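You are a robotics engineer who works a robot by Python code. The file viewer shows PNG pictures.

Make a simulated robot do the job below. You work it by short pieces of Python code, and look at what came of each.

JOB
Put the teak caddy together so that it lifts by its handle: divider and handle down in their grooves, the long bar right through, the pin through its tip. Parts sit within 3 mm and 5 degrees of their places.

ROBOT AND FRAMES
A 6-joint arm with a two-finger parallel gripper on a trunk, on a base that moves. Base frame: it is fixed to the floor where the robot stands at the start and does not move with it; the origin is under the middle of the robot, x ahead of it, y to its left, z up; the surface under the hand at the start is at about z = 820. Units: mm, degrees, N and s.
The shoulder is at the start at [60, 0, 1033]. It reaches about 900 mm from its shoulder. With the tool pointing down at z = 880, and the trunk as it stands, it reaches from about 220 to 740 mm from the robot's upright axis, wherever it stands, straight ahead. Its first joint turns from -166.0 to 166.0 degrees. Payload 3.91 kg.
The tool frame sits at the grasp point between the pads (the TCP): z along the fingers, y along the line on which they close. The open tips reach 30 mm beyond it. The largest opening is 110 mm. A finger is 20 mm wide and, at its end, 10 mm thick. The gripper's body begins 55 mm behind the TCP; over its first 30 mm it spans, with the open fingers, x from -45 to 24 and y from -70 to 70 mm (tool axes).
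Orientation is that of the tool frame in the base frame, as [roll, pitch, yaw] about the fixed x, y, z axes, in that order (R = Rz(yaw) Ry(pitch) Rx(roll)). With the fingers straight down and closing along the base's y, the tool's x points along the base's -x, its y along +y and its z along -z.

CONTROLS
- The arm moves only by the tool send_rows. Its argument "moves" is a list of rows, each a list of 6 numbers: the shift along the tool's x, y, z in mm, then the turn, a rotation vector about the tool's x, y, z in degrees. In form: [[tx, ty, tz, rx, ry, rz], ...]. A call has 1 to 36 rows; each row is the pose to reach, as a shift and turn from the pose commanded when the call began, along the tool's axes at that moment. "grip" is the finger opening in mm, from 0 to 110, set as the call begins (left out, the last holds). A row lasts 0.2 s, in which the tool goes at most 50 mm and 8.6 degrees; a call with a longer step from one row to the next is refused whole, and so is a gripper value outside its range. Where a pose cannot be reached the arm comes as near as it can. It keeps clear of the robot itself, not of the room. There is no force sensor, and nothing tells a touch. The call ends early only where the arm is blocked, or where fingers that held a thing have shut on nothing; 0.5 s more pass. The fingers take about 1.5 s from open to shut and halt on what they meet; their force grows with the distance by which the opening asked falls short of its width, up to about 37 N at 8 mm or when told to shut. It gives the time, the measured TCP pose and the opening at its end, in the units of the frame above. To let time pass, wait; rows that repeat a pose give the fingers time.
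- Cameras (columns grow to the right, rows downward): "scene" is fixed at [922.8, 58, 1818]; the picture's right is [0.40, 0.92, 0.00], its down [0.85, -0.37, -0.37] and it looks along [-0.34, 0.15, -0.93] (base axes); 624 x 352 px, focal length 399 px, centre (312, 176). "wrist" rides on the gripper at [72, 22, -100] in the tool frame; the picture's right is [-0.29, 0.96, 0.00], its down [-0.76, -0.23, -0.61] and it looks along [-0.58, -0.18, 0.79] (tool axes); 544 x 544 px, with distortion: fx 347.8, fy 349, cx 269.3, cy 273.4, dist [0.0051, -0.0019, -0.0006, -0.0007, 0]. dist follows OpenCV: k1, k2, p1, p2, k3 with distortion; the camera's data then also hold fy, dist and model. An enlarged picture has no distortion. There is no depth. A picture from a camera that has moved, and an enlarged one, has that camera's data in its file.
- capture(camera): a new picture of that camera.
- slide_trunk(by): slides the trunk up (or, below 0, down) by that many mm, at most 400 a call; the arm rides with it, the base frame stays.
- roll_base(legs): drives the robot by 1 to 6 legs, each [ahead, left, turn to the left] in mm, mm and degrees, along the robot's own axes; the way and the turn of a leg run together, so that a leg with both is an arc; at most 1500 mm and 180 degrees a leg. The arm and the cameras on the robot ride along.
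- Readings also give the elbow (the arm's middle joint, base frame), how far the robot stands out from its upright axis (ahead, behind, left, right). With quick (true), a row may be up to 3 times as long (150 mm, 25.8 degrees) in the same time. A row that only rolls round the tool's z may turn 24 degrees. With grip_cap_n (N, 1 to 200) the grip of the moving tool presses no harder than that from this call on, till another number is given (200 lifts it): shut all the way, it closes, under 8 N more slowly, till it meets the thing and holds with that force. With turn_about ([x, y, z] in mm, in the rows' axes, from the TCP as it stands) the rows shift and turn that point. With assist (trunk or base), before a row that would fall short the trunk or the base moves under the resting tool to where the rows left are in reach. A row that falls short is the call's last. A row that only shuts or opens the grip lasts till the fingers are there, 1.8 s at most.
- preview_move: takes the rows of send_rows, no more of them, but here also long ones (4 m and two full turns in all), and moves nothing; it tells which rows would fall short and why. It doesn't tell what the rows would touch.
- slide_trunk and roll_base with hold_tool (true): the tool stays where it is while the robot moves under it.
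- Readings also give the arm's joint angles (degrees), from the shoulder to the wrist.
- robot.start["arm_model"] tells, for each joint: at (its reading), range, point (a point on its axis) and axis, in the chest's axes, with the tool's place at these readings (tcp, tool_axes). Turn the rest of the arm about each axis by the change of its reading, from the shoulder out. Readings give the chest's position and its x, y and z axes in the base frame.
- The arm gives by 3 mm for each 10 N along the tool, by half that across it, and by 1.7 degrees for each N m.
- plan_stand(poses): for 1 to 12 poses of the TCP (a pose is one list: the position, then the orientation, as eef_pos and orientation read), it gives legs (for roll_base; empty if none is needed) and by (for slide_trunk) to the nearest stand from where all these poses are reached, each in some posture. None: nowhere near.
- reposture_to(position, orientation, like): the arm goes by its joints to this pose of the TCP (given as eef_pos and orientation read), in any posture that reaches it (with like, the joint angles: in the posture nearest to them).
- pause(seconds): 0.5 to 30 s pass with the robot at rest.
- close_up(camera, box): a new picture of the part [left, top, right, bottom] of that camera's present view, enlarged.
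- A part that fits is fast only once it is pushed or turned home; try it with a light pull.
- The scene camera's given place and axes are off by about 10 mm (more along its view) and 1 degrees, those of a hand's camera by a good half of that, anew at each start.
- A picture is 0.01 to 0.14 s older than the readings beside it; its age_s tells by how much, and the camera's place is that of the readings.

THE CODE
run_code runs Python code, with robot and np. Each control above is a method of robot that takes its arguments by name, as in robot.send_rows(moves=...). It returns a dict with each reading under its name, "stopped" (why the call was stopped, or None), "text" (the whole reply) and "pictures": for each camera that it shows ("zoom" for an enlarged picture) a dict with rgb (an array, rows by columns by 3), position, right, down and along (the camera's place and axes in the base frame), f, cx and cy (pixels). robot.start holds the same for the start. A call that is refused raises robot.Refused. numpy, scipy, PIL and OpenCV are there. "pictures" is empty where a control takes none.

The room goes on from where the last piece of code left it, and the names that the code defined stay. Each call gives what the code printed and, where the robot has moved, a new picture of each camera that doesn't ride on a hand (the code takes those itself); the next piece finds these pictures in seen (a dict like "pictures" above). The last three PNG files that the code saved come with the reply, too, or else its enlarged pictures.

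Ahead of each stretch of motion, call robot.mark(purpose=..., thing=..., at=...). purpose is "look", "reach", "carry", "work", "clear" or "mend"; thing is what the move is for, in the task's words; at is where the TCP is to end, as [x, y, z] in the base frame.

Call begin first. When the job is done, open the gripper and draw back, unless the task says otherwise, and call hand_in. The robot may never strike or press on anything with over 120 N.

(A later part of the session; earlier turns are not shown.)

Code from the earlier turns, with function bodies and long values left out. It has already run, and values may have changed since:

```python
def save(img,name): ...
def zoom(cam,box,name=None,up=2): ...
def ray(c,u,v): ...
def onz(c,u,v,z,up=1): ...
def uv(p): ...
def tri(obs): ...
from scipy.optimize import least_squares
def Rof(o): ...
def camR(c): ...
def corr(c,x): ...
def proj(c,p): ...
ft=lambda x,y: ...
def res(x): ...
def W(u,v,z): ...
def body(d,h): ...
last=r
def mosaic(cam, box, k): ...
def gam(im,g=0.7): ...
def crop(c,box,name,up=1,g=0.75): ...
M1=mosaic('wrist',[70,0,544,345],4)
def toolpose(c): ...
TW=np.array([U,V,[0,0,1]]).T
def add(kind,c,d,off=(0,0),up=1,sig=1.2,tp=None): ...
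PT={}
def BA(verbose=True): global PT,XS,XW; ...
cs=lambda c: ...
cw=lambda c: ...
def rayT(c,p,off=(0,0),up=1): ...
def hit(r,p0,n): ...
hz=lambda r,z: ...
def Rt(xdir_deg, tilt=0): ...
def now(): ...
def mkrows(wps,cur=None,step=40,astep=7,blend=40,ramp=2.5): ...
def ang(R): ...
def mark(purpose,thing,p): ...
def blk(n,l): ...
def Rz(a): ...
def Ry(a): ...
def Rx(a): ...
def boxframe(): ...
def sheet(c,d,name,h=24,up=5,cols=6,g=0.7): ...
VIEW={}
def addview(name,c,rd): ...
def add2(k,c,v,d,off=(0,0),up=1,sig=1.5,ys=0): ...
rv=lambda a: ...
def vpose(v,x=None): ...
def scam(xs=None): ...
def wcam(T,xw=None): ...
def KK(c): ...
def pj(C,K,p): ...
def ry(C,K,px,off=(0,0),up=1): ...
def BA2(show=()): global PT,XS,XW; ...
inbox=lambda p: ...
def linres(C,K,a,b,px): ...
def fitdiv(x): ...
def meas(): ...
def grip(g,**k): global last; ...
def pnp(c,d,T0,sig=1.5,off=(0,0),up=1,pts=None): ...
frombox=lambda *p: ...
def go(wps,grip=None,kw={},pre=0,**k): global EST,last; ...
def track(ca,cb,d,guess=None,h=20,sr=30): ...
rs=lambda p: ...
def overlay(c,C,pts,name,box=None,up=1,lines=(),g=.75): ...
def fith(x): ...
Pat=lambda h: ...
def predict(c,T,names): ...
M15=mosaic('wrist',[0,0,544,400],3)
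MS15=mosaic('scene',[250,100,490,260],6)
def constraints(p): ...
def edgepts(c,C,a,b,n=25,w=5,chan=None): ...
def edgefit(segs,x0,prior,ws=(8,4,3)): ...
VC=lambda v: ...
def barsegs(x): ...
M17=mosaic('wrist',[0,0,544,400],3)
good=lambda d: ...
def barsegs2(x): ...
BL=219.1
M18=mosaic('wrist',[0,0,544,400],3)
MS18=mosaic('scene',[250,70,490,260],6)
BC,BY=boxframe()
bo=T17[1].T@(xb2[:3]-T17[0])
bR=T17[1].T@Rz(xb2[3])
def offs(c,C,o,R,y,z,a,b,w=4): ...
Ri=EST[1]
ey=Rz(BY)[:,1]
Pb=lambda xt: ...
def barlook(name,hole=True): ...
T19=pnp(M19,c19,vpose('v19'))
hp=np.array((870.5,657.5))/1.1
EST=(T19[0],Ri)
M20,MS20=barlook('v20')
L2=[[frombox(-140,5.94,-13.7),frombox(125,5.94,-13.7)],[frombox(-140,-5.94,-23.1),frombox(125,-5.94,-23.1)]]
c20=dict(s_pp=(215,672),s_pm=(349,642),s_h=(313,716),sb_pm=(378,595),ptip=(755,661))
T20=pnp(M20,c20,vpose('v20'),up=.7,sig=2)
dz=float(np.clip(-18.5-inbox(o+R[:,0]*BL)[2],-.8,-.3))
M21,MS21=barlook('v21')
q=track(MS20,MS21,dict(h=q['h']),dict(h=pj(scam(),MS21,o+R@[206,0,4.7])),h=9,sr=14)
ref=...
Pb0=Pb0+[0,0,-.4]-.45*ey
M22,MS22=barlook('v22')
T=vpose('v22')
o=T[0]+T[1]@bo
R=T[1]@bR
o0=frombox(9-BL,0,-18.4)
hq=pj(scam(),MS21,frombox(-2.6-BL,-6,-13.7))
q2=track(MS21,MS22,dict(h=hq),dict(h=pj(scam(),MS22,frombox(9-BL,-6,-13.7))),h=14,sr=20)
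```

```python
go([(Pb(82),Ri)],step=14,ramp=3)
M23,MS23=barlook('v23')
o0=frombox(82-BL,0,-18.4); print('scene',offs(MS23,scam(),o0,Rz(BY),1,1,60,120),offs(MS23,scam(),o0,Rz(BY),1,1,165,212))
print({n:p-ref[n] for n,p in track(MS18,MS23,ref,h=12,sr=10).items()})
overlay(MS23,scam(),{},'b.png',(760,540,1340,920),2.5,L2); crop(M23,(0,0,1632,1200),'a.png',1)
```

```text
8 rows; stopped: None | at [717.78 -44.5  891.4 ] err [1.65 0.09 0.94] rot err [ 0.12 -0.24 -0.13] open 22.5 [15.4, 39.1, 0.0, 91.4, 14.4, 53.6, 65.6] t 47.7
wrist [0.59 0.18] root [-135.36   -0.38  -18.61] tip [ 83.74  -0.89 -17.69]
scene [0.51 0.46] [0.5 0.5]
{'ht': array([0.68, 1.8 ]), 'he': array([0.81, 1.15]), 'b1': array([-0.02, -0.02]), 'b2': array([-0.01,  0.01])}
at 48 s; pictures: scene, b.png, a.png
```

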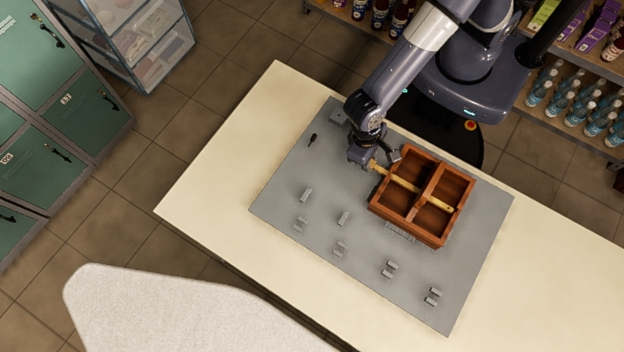

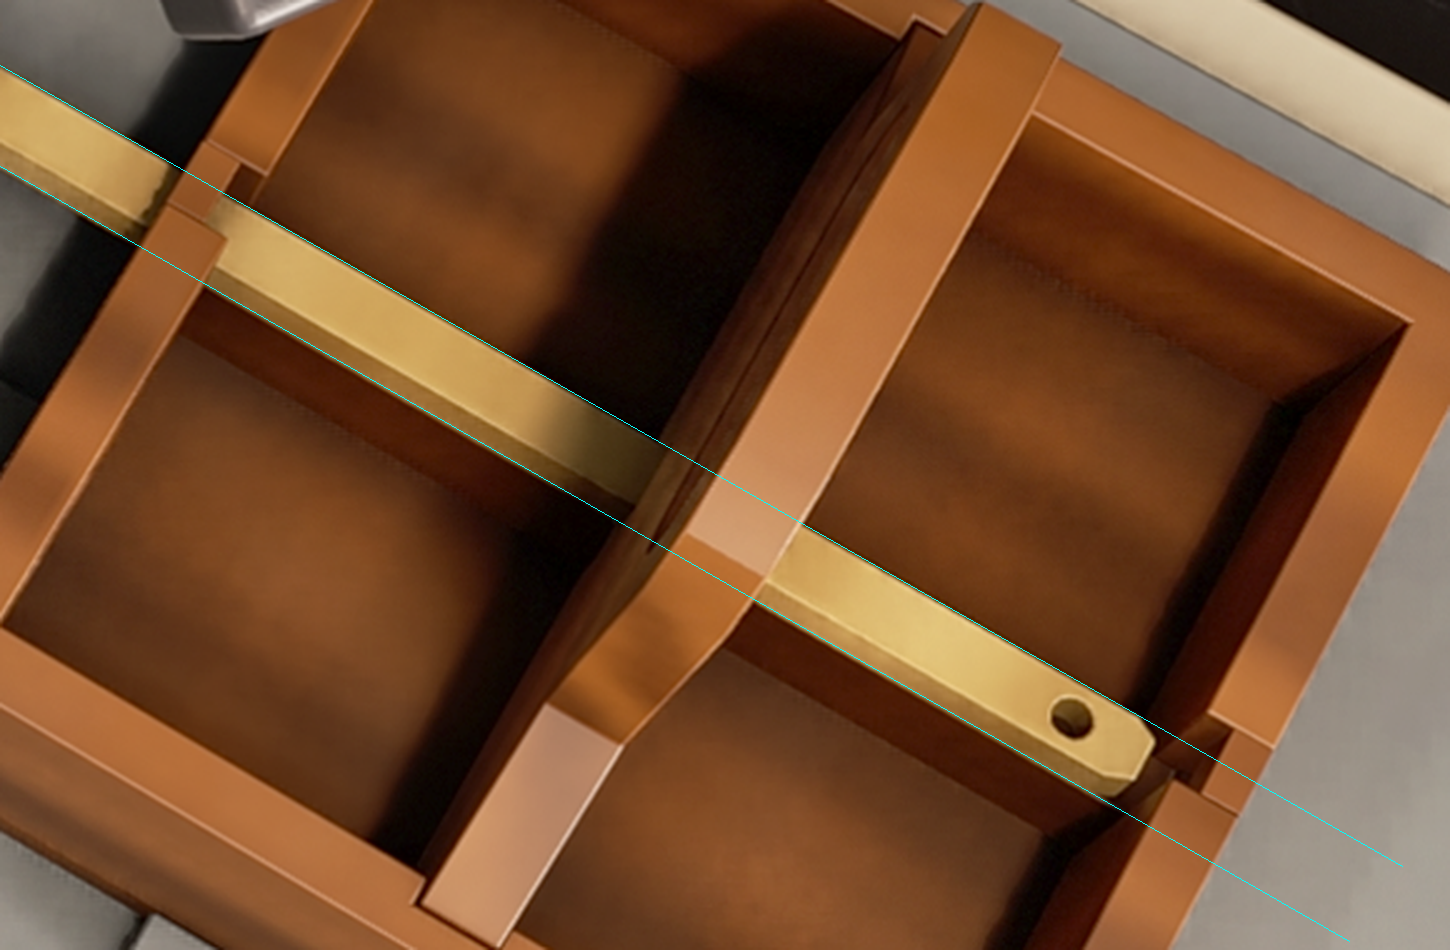

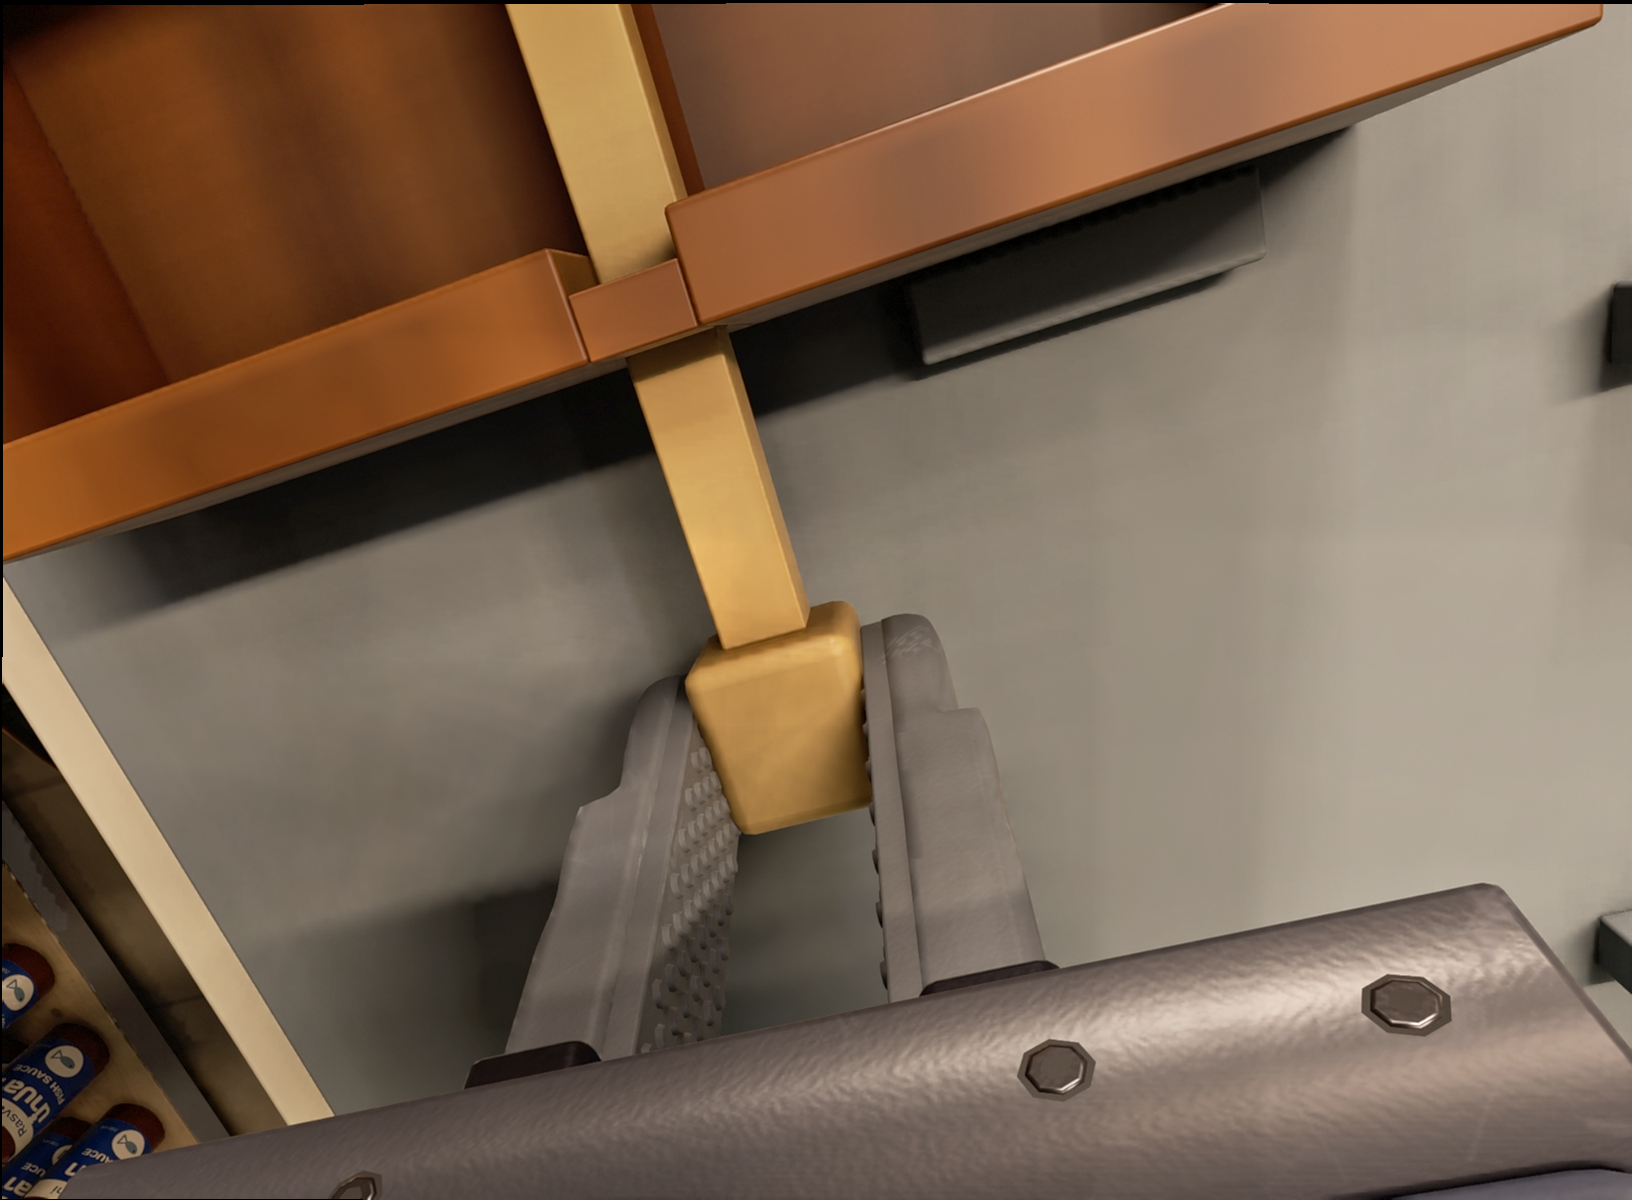

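```python
c23=dict(dm_ip=(548,249),dm_bp=(569,295),dm_bm=(679,258),dm_im=(665,206),o_mm=(1602,22))
T23=pnp(M23,c23,vpose('v23'),sig=2); o=T23[0]+T23[1]@bo; R=T23[1]@bR; print(inbox(o),inbox(o+R[:,0]*BL),ang(Rz(-BY)@R))
print('hole',inbox(hz(ry(scam(),MS23,(1071,717),(760,540),2.5),BC[2]-13.7)))
Ri2=Rz(BY)@Ry(.12)@Rz(-BY)@Ri
go([(Pb(86),Ri2),(Pb(93.5),Ri2)],step=4.5,blend=.5,ramp=1.2)
M24,MS24=barlook('v24')
c24=track(M23,M24,c23,predict(M24,vpose('v24'),c23),h=14,sr=14); T24=pnp(M24,c24,vpose('v24'),sig=2); o=T24[0]+T24[1]@bo; R=T24[1]@bR; print(len(c24),inbox(o),inbox(o+R[:,0]*BL),ang(Rz(-BY)@R))
print({n:p-ref[n] for n,p in track(MS18,MS24,ref,h=12,sr=10).items()})
overlay(MS24,scam(),{},'b.png',(1040,700,1340,920),4,L2)
```

```text
pnp [-0.88  0.23  0.15 -0.01 -0.    0.02] rms 0.58
[-136.24   -0.14  -18.46] [ 82.86  -0.56 -17.54] [ 0.   -0.24 -0.11]
hole [ 69.08  -0.07 -13.7 ]
3 rows; stopped: None | at [727.24 -45.02 891.09] err [-0.39 -0.52  0.64] rot err [ 0.19 -0.31 -0.03] open 22.5 [14.1, 39.0, 0.0, 91.9, 14.5, 53.1, 66.6] t 49.3
wrist [0.48 0.09] root [-125.92   -0.91  -18.93] tip [ 93.18  -1.07 -18.22]
pnp [ 0.2   0.61 -0.42  0.    0.    0.03] rms 0.7
5 [-125.72   -0.29  -19.35] [ 93.38  -0.35 -18.65] [ 0.08 -0.18 -0.02]
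{'ht': array([0.66, 1.8 ]), 'he': array([0.81, 1.15]), 'b1': array([-0.01,  0.03]), 'b2': array([-0.02,  0.02])}
at 49 s; pictures: scene, b.png
```

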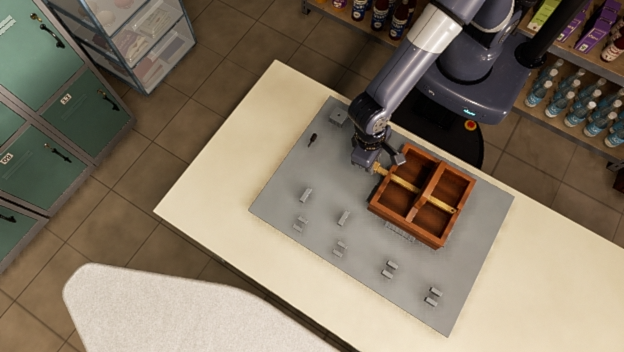

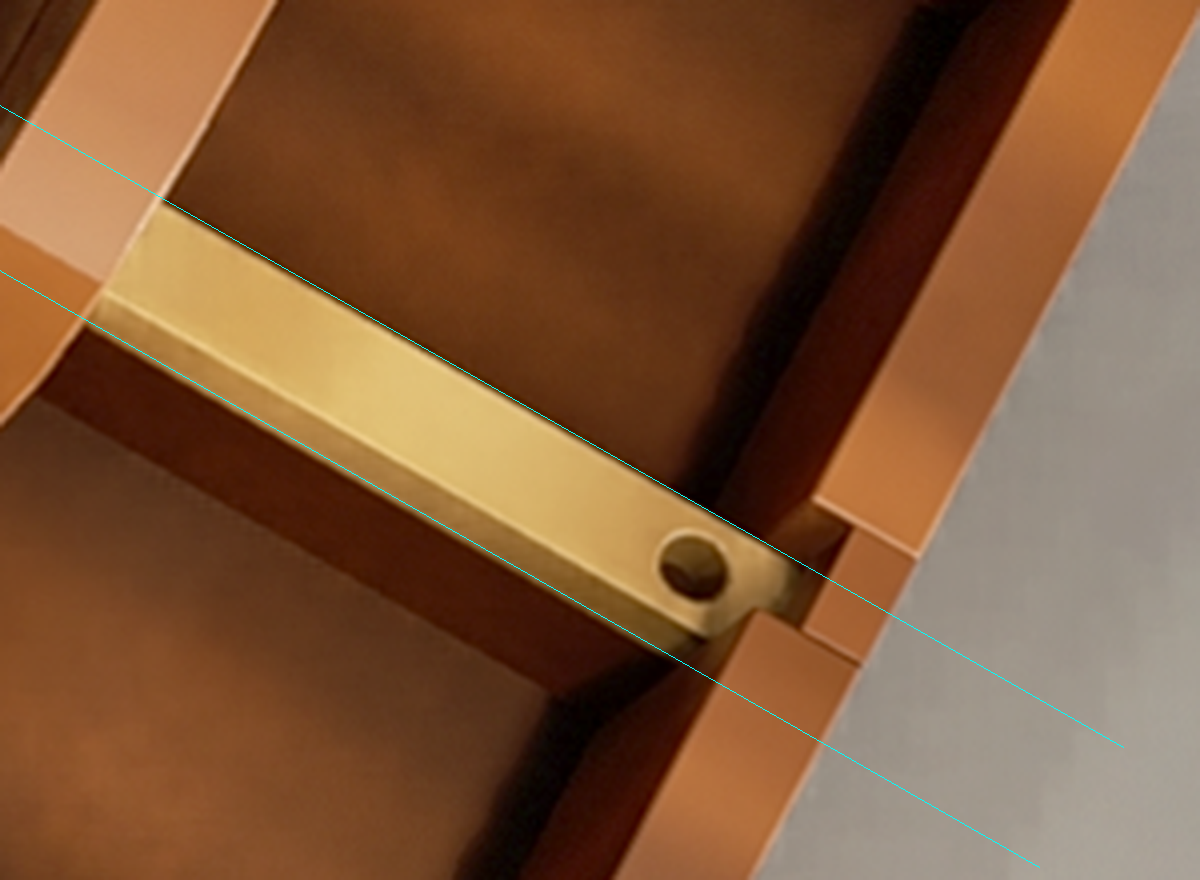

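```python
go([(Pb(123.6)+[0,0,.2]+.15*ey,Ri2)],step=9,ramp=2.5)
M25,MS25=barlook('v25')
c25=track(M24,M25,c24,predict(M25,vpose('v25'),c24),h=14,sr=14); T25=pnp(M25,c25,vpose('v25'),sig=2); o=T25[0]+T25[1]@bo; R=T25[1]@bR; print(len(c25),inbox(o),inbox(o+R[:,0]*BL),ang(Rz(-BY)@R))
print({n:p-ref[n] for n,p in track(MS18,MS25,ref,h=12,sr=10).items()})
crop(MS25,(640,400,1400,1120),'b.png',1.7); crop(M25,(0,0,1632,1200),'a.png',1)
```

```text
5 rows; stopped: None | at [756.23 -44.03 890.86] err [-1.49  0.07  0.21] rot err [ 0.07 -0.19 -0.  ] open 22.5 [10.4, 38.2, 0.0, 93.3, 14.9, 51.6, 70.0] t 50.6
wrist [0.37 0.07] root [-96.97  -0.2  -19.2 ] tip [122.13  -0.23 -18.95]
pnp [-0.53  0.44 -0.17 -0.    0.   -0.02] rms 0.44
3 [-97.5    0.23 -19.37] [121.6    0.12 -19.12] [-0.04 -0.06 -0.03]
{'ht': array([1.06, 2.9 ]), 'he': array([1.22, 2.05]), 'b1': array([-1.24,  2.62]), 'b2': array([0.2, 0.2])}
at 51 s; pictures: scene, b.png, a.png
```

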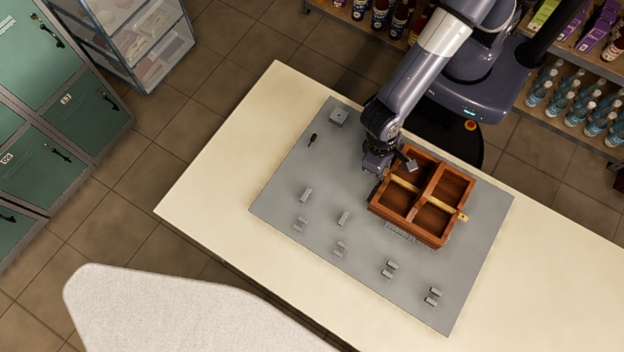

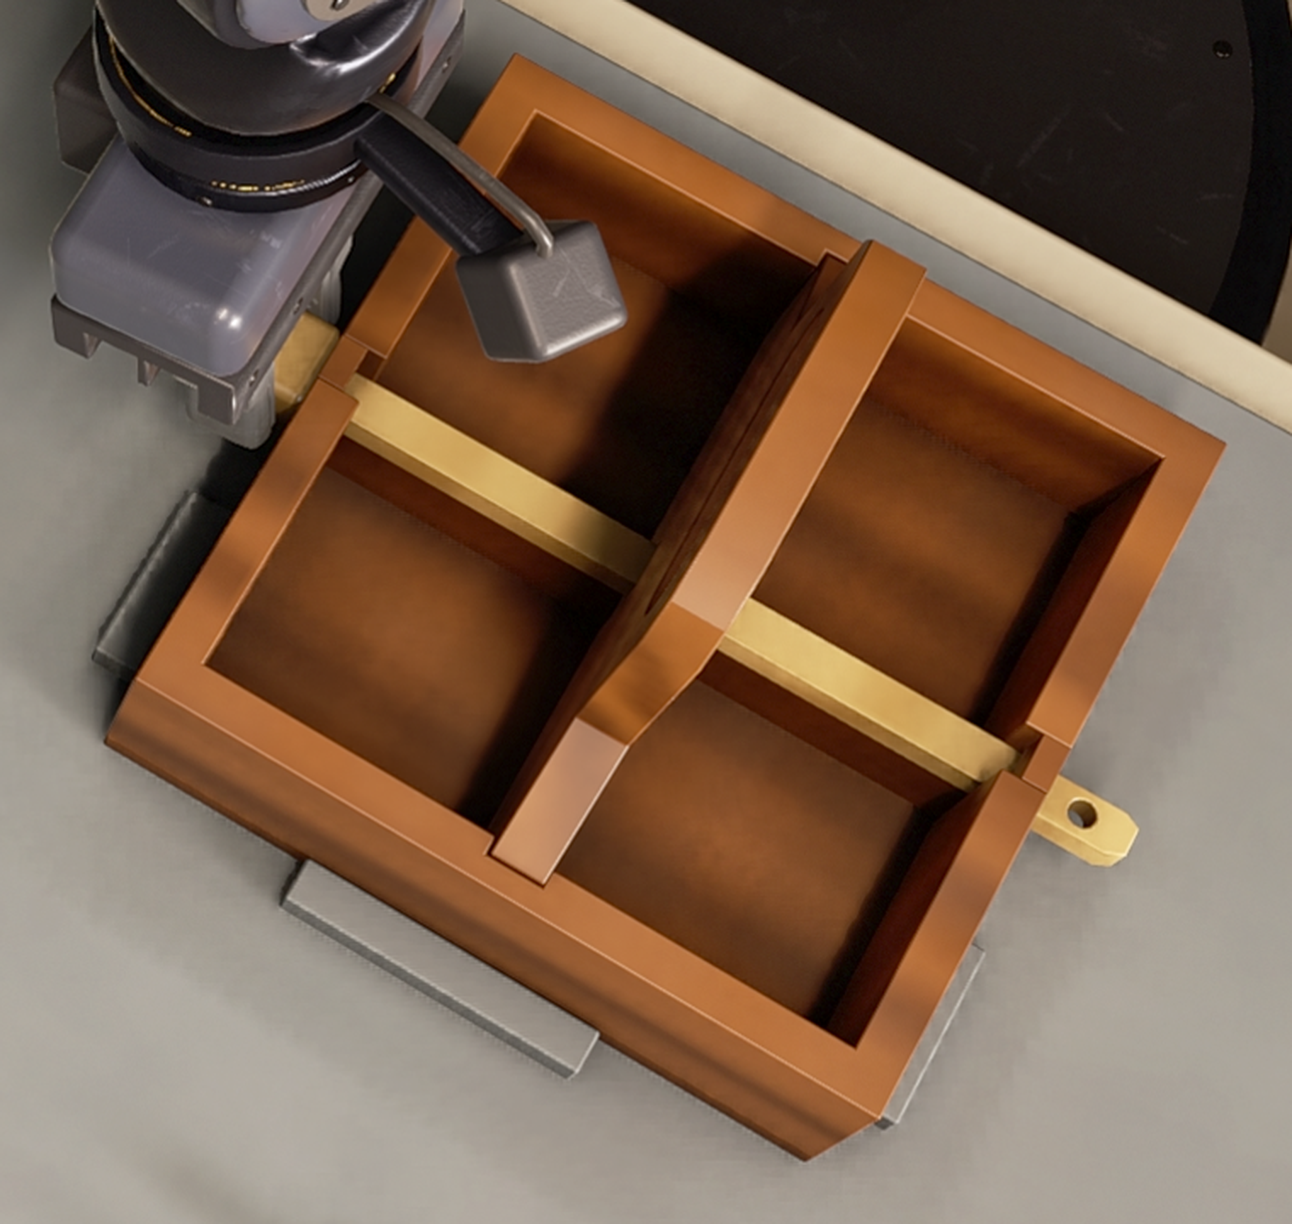

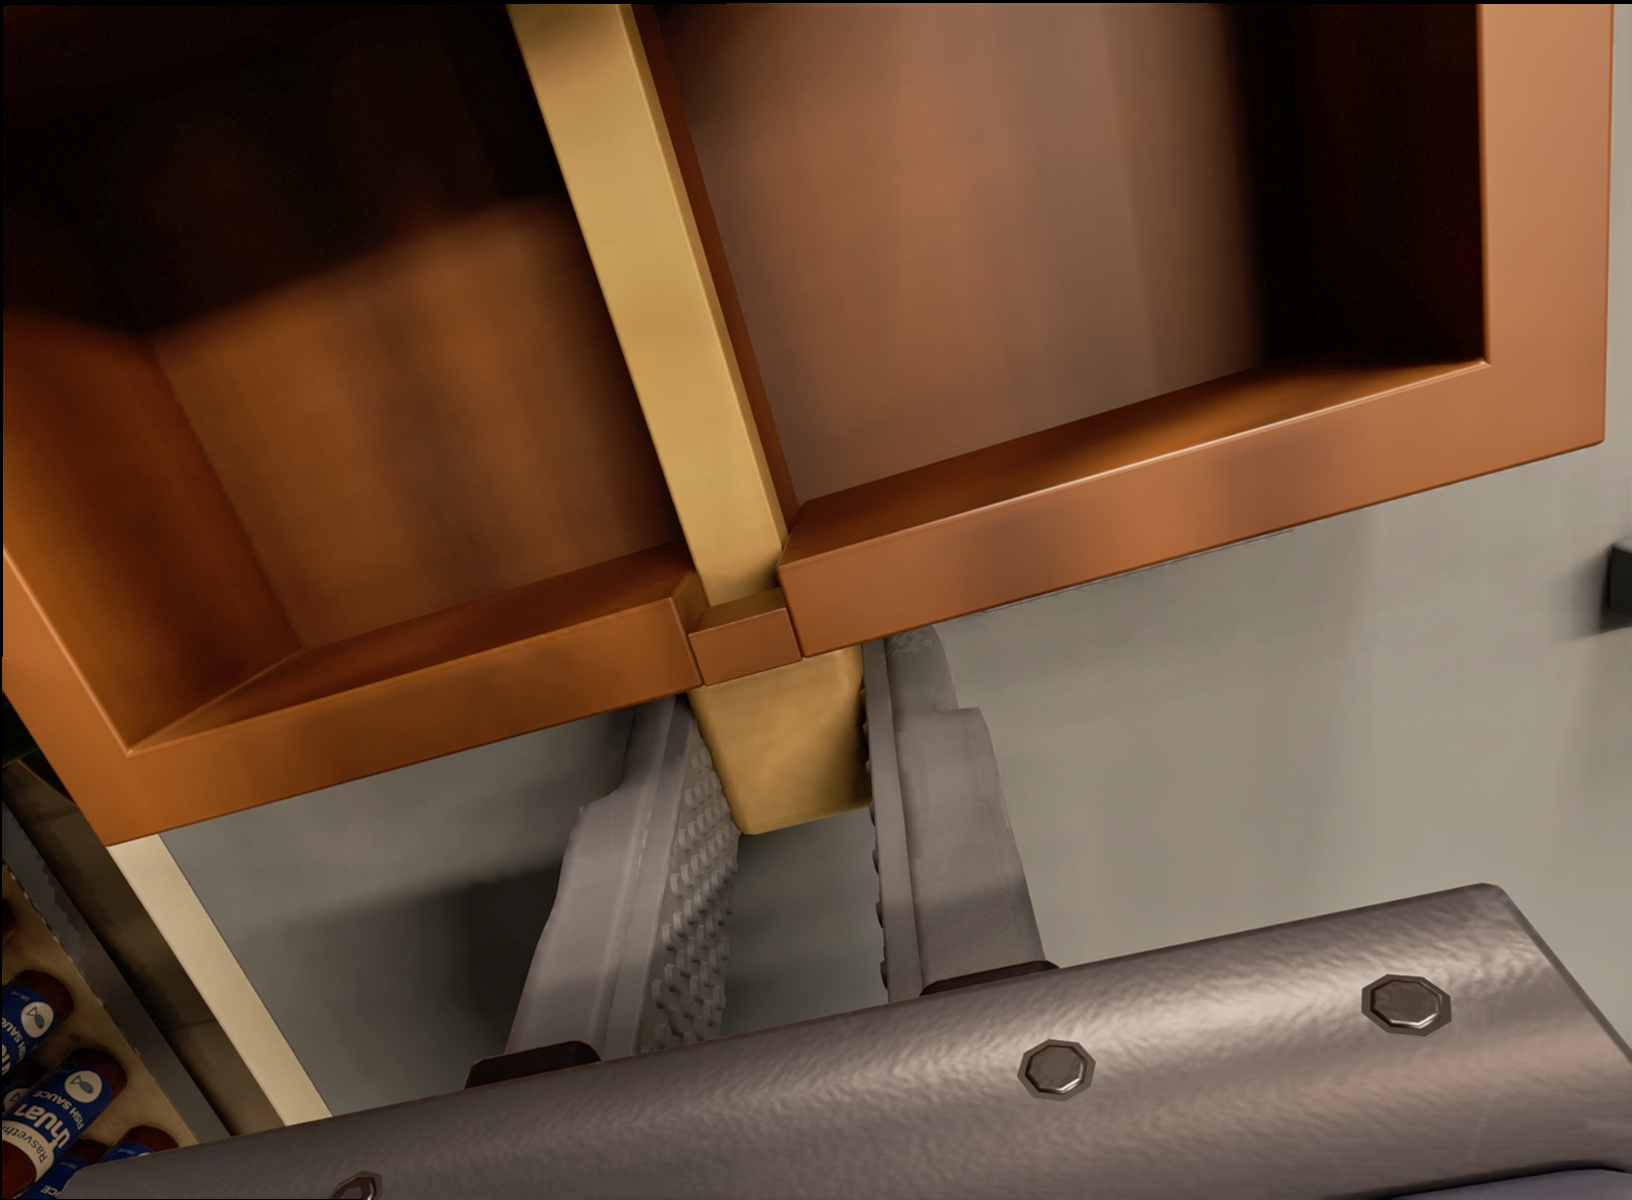

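```python
def cylsegs(c,C,o,d,r,a,b):
    w=C[0]-o; w=w-d*(w@d); D=np.linalg.norm(w); w/=D; t=np.cross(d,w); s=r/D
    return [(c,C,o+d*a+r*(s*w+k*np.sqrt(1-s*s)*t),o+d*b+r*(s*w+k*np.sqrt(1-s*s)*t)) for k in(1,-1)]
def pinsegs(x):
    o=x[:3]; d=Rz(x[3])@Ry(x[4])@[1,0,0]; L=[]
    for c,C,a in ((MS15,scam(),-17),(M1,VC('v1'),-17),(M15,VC('v15'),-17),(M17,VC('v17'),-14),(M18,VC('v18'),-7)):
        L+=cylsegs(c,C,o,d,x[5],a,-2)+cylsegs(c,C,o,d,x[6],8,17)
    return L
xp=edgefit(pinsegs,[557.7,-55.5,839,-84,0,7.3,2.8],lambda x:[(x[1]+55.5)*10],ws=(7,4,3)); print(xp)
pd_=Rz(xp[3])@Ry(xp[4])@[1,0,0]
def onaxis(r,o,d): p,e=tri([r,(o,d)]); return round((p-o)@d,2),e[0]
print('tip',(PT['ptip']-xp[:3])@pd_,'shoulder',onaxis(ry(VC('v18'),M18,(847.5,529.5)),xp[:3],pd_),onaxis(ry(VC('v17'),M17,(111,947)),xp[:3],pd_))
ring=lambda o,d,r,s:[o+d*s+r*(np.cos(t)*np.cross(d,[0.01,0.02,1])/np.linalg.norm(np.cross(d,[0.01,0.02,1]))+np.sin(t)*np.cross(d,np.cross(d,[0.01,0.02,1]))/np.linalg.norm(np.cross(d,[0.01,0.02,1]))) for t in np.linspace(0,2*np.pi,40)]
overlay(M15,VC('v15'),{},'a.png',(140,760,360,900),5,[ring(xp[:3],pd_,xp[5],s) for s in(0,-22)]+[ring(xp[:3],pd_,xp[6],18)],g=.5)
AM=robot.start['arm_model']; JI=[0,1,3,4,5,6]
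CH=(TW.T@np.array([413.6,805.6,1032.6]),TW.T@np.array(last['chest axes']))
def fk(q):
    R=np.eye(3);t=np.zeros(3)
    for i,a in zip(JI,q):
        ax=np.array(AM['axis'][i]);p=np.array(AM['point'][i]);Ri_=rv(ax/np.linalg.norm(ax)*(a-AM['at'][i])); t=t+R@(p-Ri_@p);R=R@Ri_
    return R@AM['tcp']+t,R@np.array(AM['tool_axes']).T
q0=np.array(last['joint angles'])[JI]
CH=(CH[0],TW.T@np.array(last['chest axes']).T); P,R=fk(q0); print(CH[0]+CH[1]@P,ang(CH[1]@R@EST[1].T))
def ik(P,R,q,dz=0):
    f=lambda q:(lambda T:np.r_[CH[0]+[0,0,dz]+CH[1]@T[0]-P,3*ang(CH[1]@T[1]@R.T)])(fk(q)); return least_squares(f,q).x
def jpath(wps,cur,q,dz=0,**k):
    out=[]
    for r in mkrows(wps,cur,**k): q=ik(cur[0]+cur[1]@r[:3],cur[1]@rv(r[3:]),q,dz); out.append(q)
    return np.array(out)
hc=xp[:3]-11*pd_
for a in (25,30,35,40,45):
    Rg=Rt(xp[3],a); G=hc+[0,0,-6.3]-Rg@[-10,0,30]; Rf=Rt(BY,a-90); F=frombox(109,0,-3)-Rf@(Rg.T@(hc-G))
    J=jpath([(G+[0,0,70],Rg),(G,Rg)],EST,q0); J2=jpath([(G+[0,0,120],Rg),(F+[0,0,150],Rf),(F,Rf)],(G,Rg),J[-1])
    print(a,'pick',J[-1].round(),'place',J2[-1].round(),'max j7',J[:,5].max().round(),J2[:,5].max().round(),'min j6',J2[:,4].min().round())
```

```text
edges [(25, 0.3), (25, 0.8), (25, 0.5), (25, 0.5), (25, 0.1), (25, 0.7), (25, -0.2), (25, 2.8), (18, -0.4), (25, -0.2), (25, 0.2), (25, -0.1), (25, -0.8), (25, -0.5), (25, -0.7), (25, -1.0), (25, 1.0), (25, 0.1), (25, 0.2), (25, 0.1)]
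[557.9  -55.5  839.91 -83.11  -2.66   6.88   2.78]
tip 23.214091766470265 shoulder (np.float64(1.43), 0.03) (np.float64(2.95), 0.04)
[755.74 -42.6  891.23] [ 0.01 -0.18 -0.15]
25 pick [ 36.  42.  97.  39.  27. 105.] place [-43.  69.  57. -43. 105. 142.] max j7 112.0 156.0 min j6 29.0
30 pick [ 38.  42. 100.  54.  26.  89.] place [-43.  66.  59. -41. 101. 142.] max j7 101.0 154.0 min j6 27.0
35 pick [ 40.  42. 103.  70.  26.  71.] place [-42.  63.  61. -38.  97. 141.] max j7 89.0 152.0 min j6 27.0
40 pick [ 41.  43. 105.  85.  29.  56.] place [-41.  60.  63. -36.  93. 141.] max j7 76.0 150.0 min j6 29.0
45 pick [ 43.  44. 107.  96.  33.  43.] place [-40.  58.  66. -33.  89. 140.] max j7 70.0 147.0 min j6 30.0
at 51 s; pictures: a.png
```

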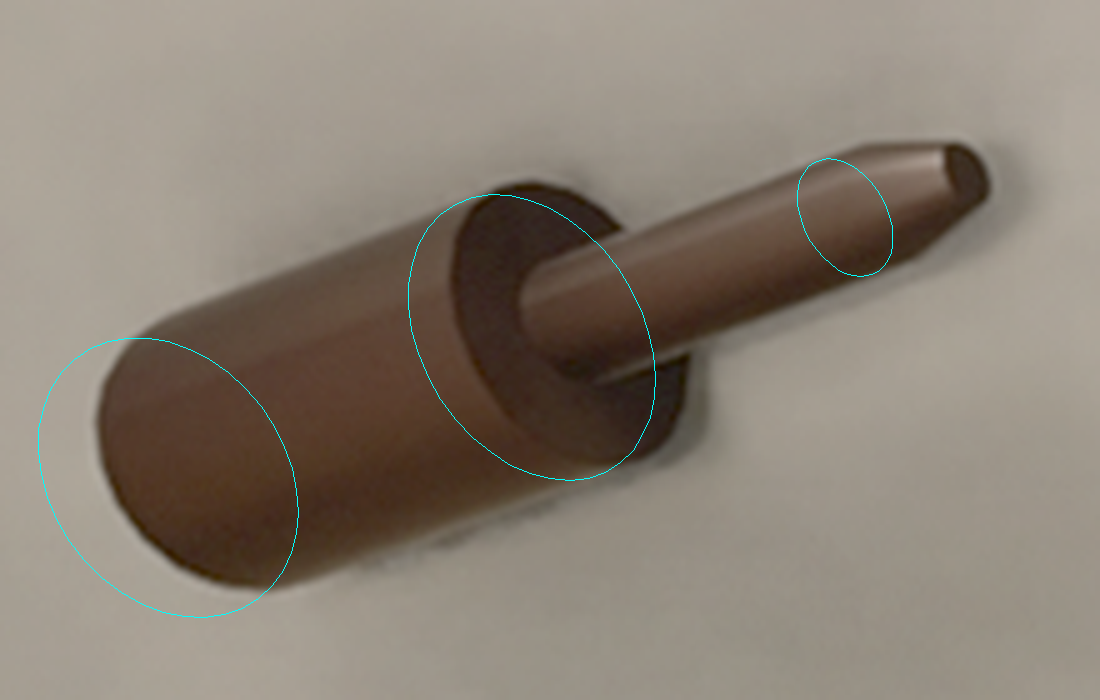

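```python
xp=edgefit(pinsegs,[557.7,-57,838.9,-84,0,6.9,2.8],lambda x:[(x[1]+57)*10,x[4]*20,(x[2]-832.1-x[5])*3],ws=(6,4,3)); print(xp)
pd_=Rz(xp[3])[:,0]; print('tip',(PT['ptip']-xp[:3])@pd_,'shoulder',onaxis(ry(VC('v18'),M18,(847.5,529.5)),xp[:3],pd_),onaxis(ry(VC('v17'),M17,(111,947)),xp[:3],pd_))
hc=xp[:3]-10*pd_; A_=38
Rg=Rt(xp[3],A_); G=hc+[0,0,-5.8]-Rg@[-10,0,30]; print(G)
mark('clear','long bar',EST[0]+[-30,0,40])
grip(33)
mark('reach','pin',G)
go([(EST[0]+[-40,0,45],EST[1]),(G+[0,0,62],Rg),(G+[0,0,32],Rg)],blend=[30,24])
M26=mosaic('wrist',[0,0,544,400],3); crop(M26,(0,0,1632,1200),'a.png',1); addview('v26',M26,last)
MS26=mosaic('scene',[250,70,490,260],6); crop(MS26,(0,0,1440,1140),'b.png',1.1)
```

```text
edges [(25, 0.3), (25, 0.7), (25, 0.5), (25, 0.5), (25, 0.2), (25, 0.6), (25, 0.6), (4, 0.7), (16, -0.7), (25, -0.2), (25, 0.2), (25, 0.1), (25, -0.5), (25, -0.4), (25, -0.2), (25, -0.3), (25, 1.4), (25, -0.0), (25, -0.3), (25, 0.0)]
[557.98 -57.   839.42 -83.72  -0.     6.86   2.83]
tip 21.809375523849482 shoulder (np.float64(-0.12), 0.02) (np.float64(0.78), 0.01)
[555.73 -36.53 863.42]
grip 32.8 None [757.61 -44.21 891.16] err [-0.11 -0.11  0.5 ]
16 rows; stopped: None | at [554.51 -37.18 897.3 ] err [-1.22 -0.64  1.88] rot err [ 0.2  -0.07  0.21] open 32.8 [40.5, 37.6, 0.0, 103.6, 69.5, 28.5, 73.2] t 55.0
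at 55 s; pictures: scene, a.png, b.png
```

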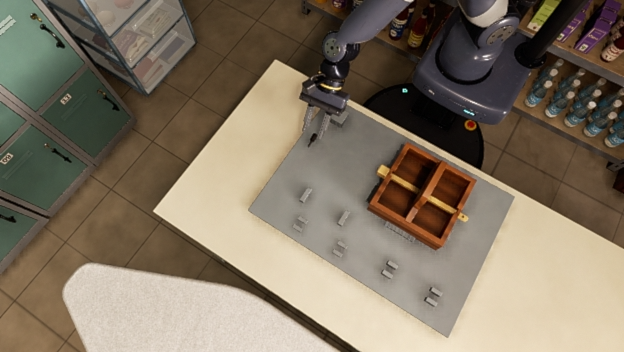

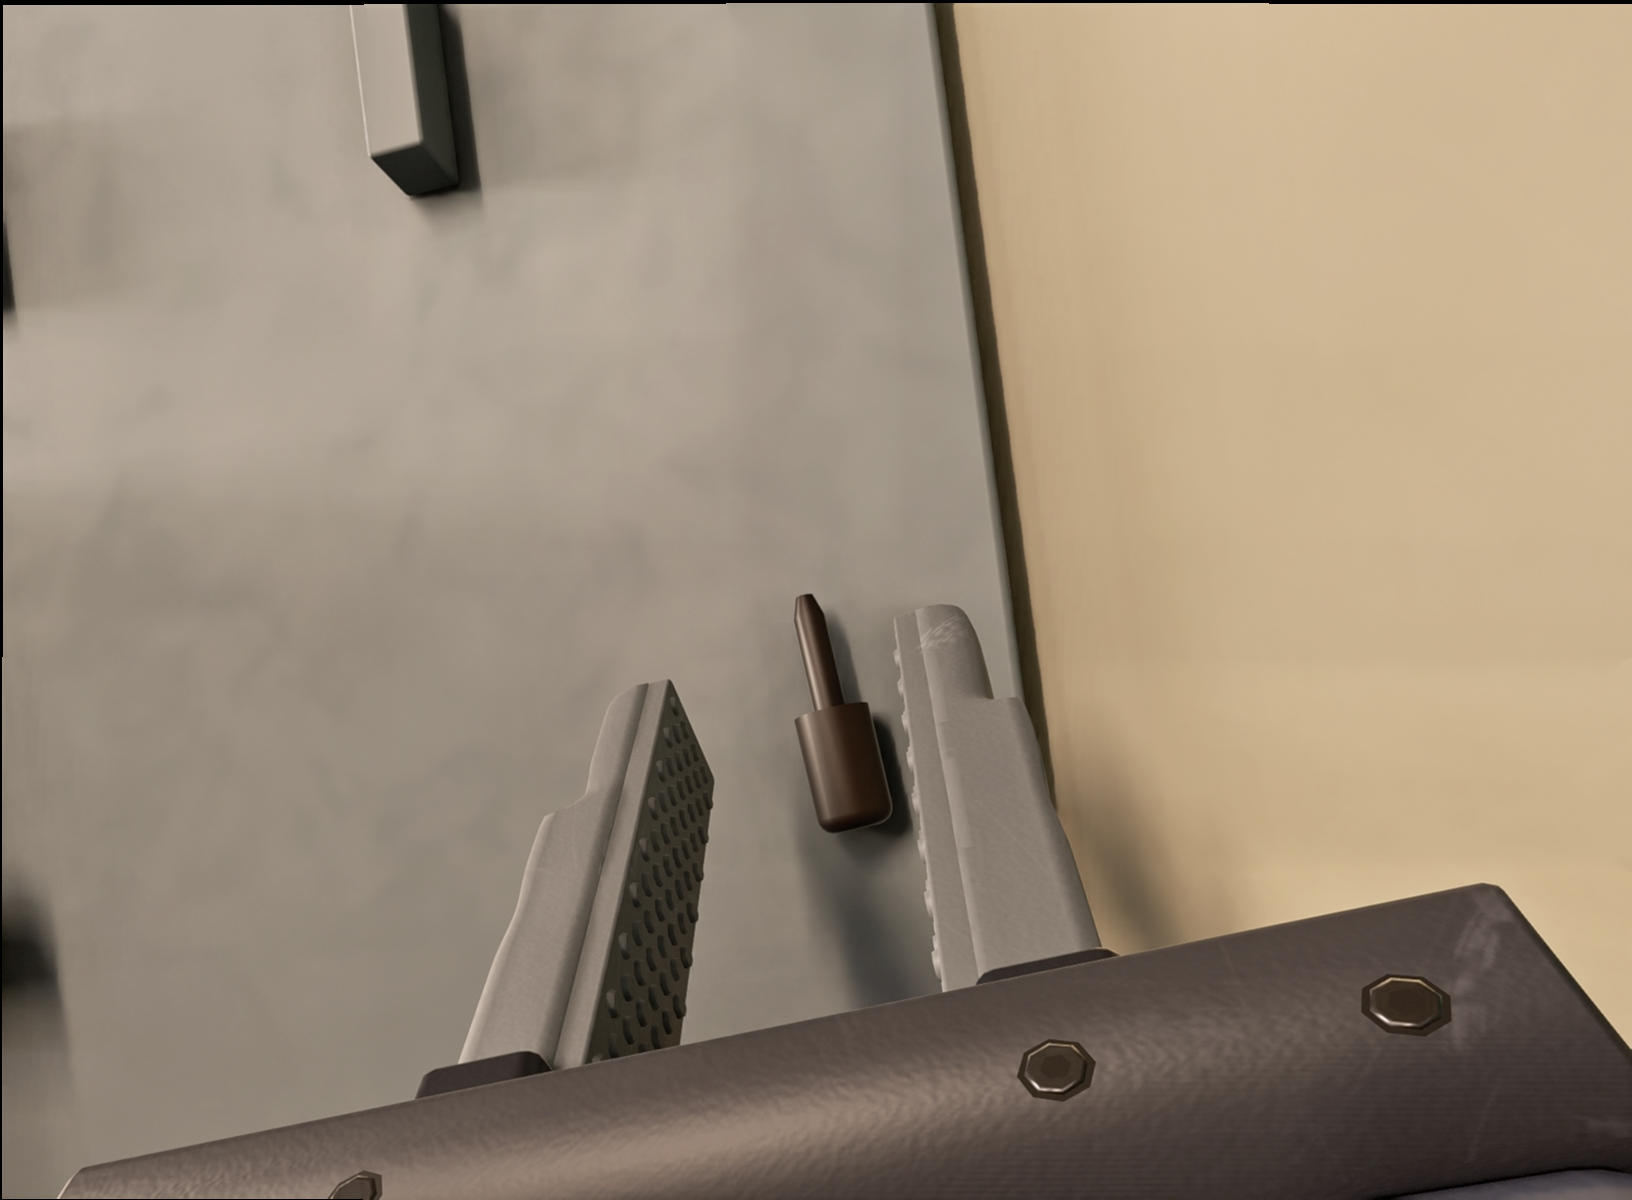

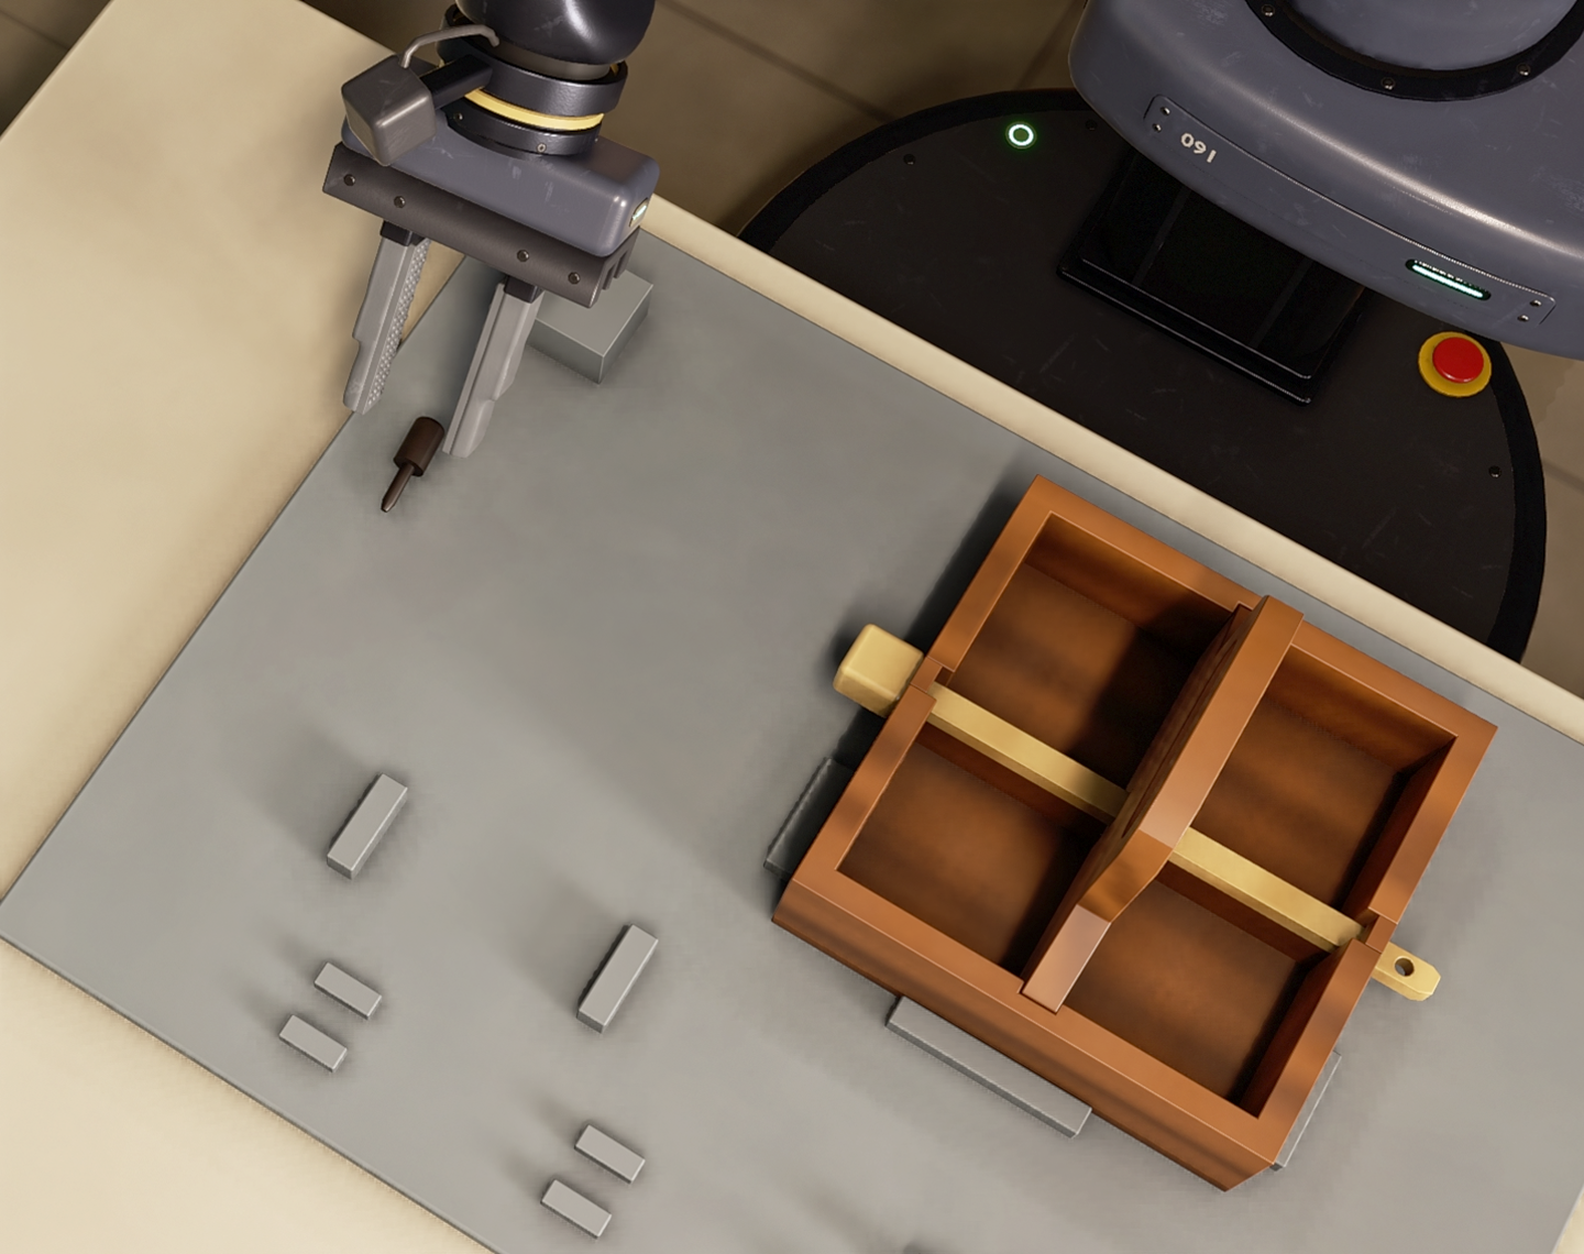

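```python
for v in ('v19','v20','v21','v22','v23','v24','v25'): VIEW.pop(v,None)
c26=dict(r1=(370,157),r1mp=(422,143),ptip=(805,596))
add2('w',M26,'v26',c26); s26=dict(T_f4=(349,180),T_f3=(400,202),T_f2=(523,256),T_f1=(574,278)); add2('s',MS26,'v26',s26,up=1.1,sig=1.0)
sh=(110-32.8)/2
add2('s',MS26,'v26',dict(T_pp=(359,415)),up=1.1,ys=-sh); add2('s',MS26,'v26',dict(T_pm=(444,451)),up=1.1,ys=sh)
BA2(('T_p','T_m','m_','pt'))
EST=vpose('v26')
print('pin seen',[hz(ry(VC('v26'),M26,p),839) for p in [(805.5,596),(831.5,711.5),(857,827)]])
G=hc.copy(); G[2]=833.3; G=G-Rg@[-10,0,30]
go([(G,Rg)],step=12)
M27=mosaic('wrist',[0,0,544,400],3); addview('v27',M27,last); MS27=mosaic('scene',[250,70,490,260],6)
crop(M27,(500,450,1100,1050),'a.png',1.6); crop(MS27,(260,150,640,520),'b.png',3)
```

```text
XS [ 3.37  1.8  15.1  -1.13  0.57 -0.34] [0.86 0.79 0.9  0.05 0.05 0.04]
XW [ 1.93 -1.3  -9.75  0.21 -0.25 -0.14] [0.17 0.39 0.5  0.05 0.05 0.04]
cost 85.3 rms 0.45
v14 [-0.09  0.27 -0.14  0.    0.   -0.01] [872.04 -42.03 958.12]
v15 [-0.86 -0.01  0.04 -0.05 -0.03  0.01] [ 566.26 -196.35  926.05]
v16 [ 0.04 -0.13  0.51 -0.    0.    0.  ] [ 566.06 -195.4   873.09]
v17 [-0.2   0.18  0.1   0.03  0.02 -0.  ] [ 566.24 -195.87  873.33]
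v18 [-0.13 -0.26 -0.03  0.01  0.02 -0.01] [532.4  -45.2  891.35]
v26 [ 0.54 -0.05 -0.39  0.   -0.    0.  ] [555.05 -37.23 896.91]
worst [('w', 'v0', 'T_mp', array([-0.47, -3.19])), ('w', 'v1', 'sb_pm', array([ 1.38, -1.99])), ('s', 'v26', 'T_pp', array([ 2.2 , -0.47])), ('w', 'v2', 'T_mm', array([-0.1 ,  2.13])), ('w', 'v1', 'm_mp', array([0.28, 1.56]))]
T_mm [ -9.65 -55.93  29.62] [0.2  0.18 0.56]
T_mp [-9.85 55.97 29.47] [0.23 0.18 0.56]
T_pm [  9.74 -55.98  29.56] [0.2  0.18 0.56]
T_pp [ 9.73 55.96 29.57] [0.2  0.17 0.56]
m_mm [ 525.51 -304.8   831.81] [0.45 0.39 0.71]
m_mp [522.2   93.4  831.42] [0.44 0.51 0.76]
m_pm [1083.28 -300.29  832.04] [0.52 0.52 0.73]
ptip [560.03 -78.92 839.01] [0.27 0.29 0.65]
pin seen [array([560.01, -79.29, 839.  ]), array([557.72, -57.4 , 839.  ]), array([555.54, -35.68, 839.  ])]
5 rows; stopped: None | at [555.72 -36.33 862.53] err [-0.01  0.2  -0.56] rot err [-0.12  0.39 -0.26] open 32.8 [40.4, 42.4, 0.0, 104.4, 81.0, 26.5, 60.6] t 56.5
at 56 s; pictures: scene, a.png, b.png
```

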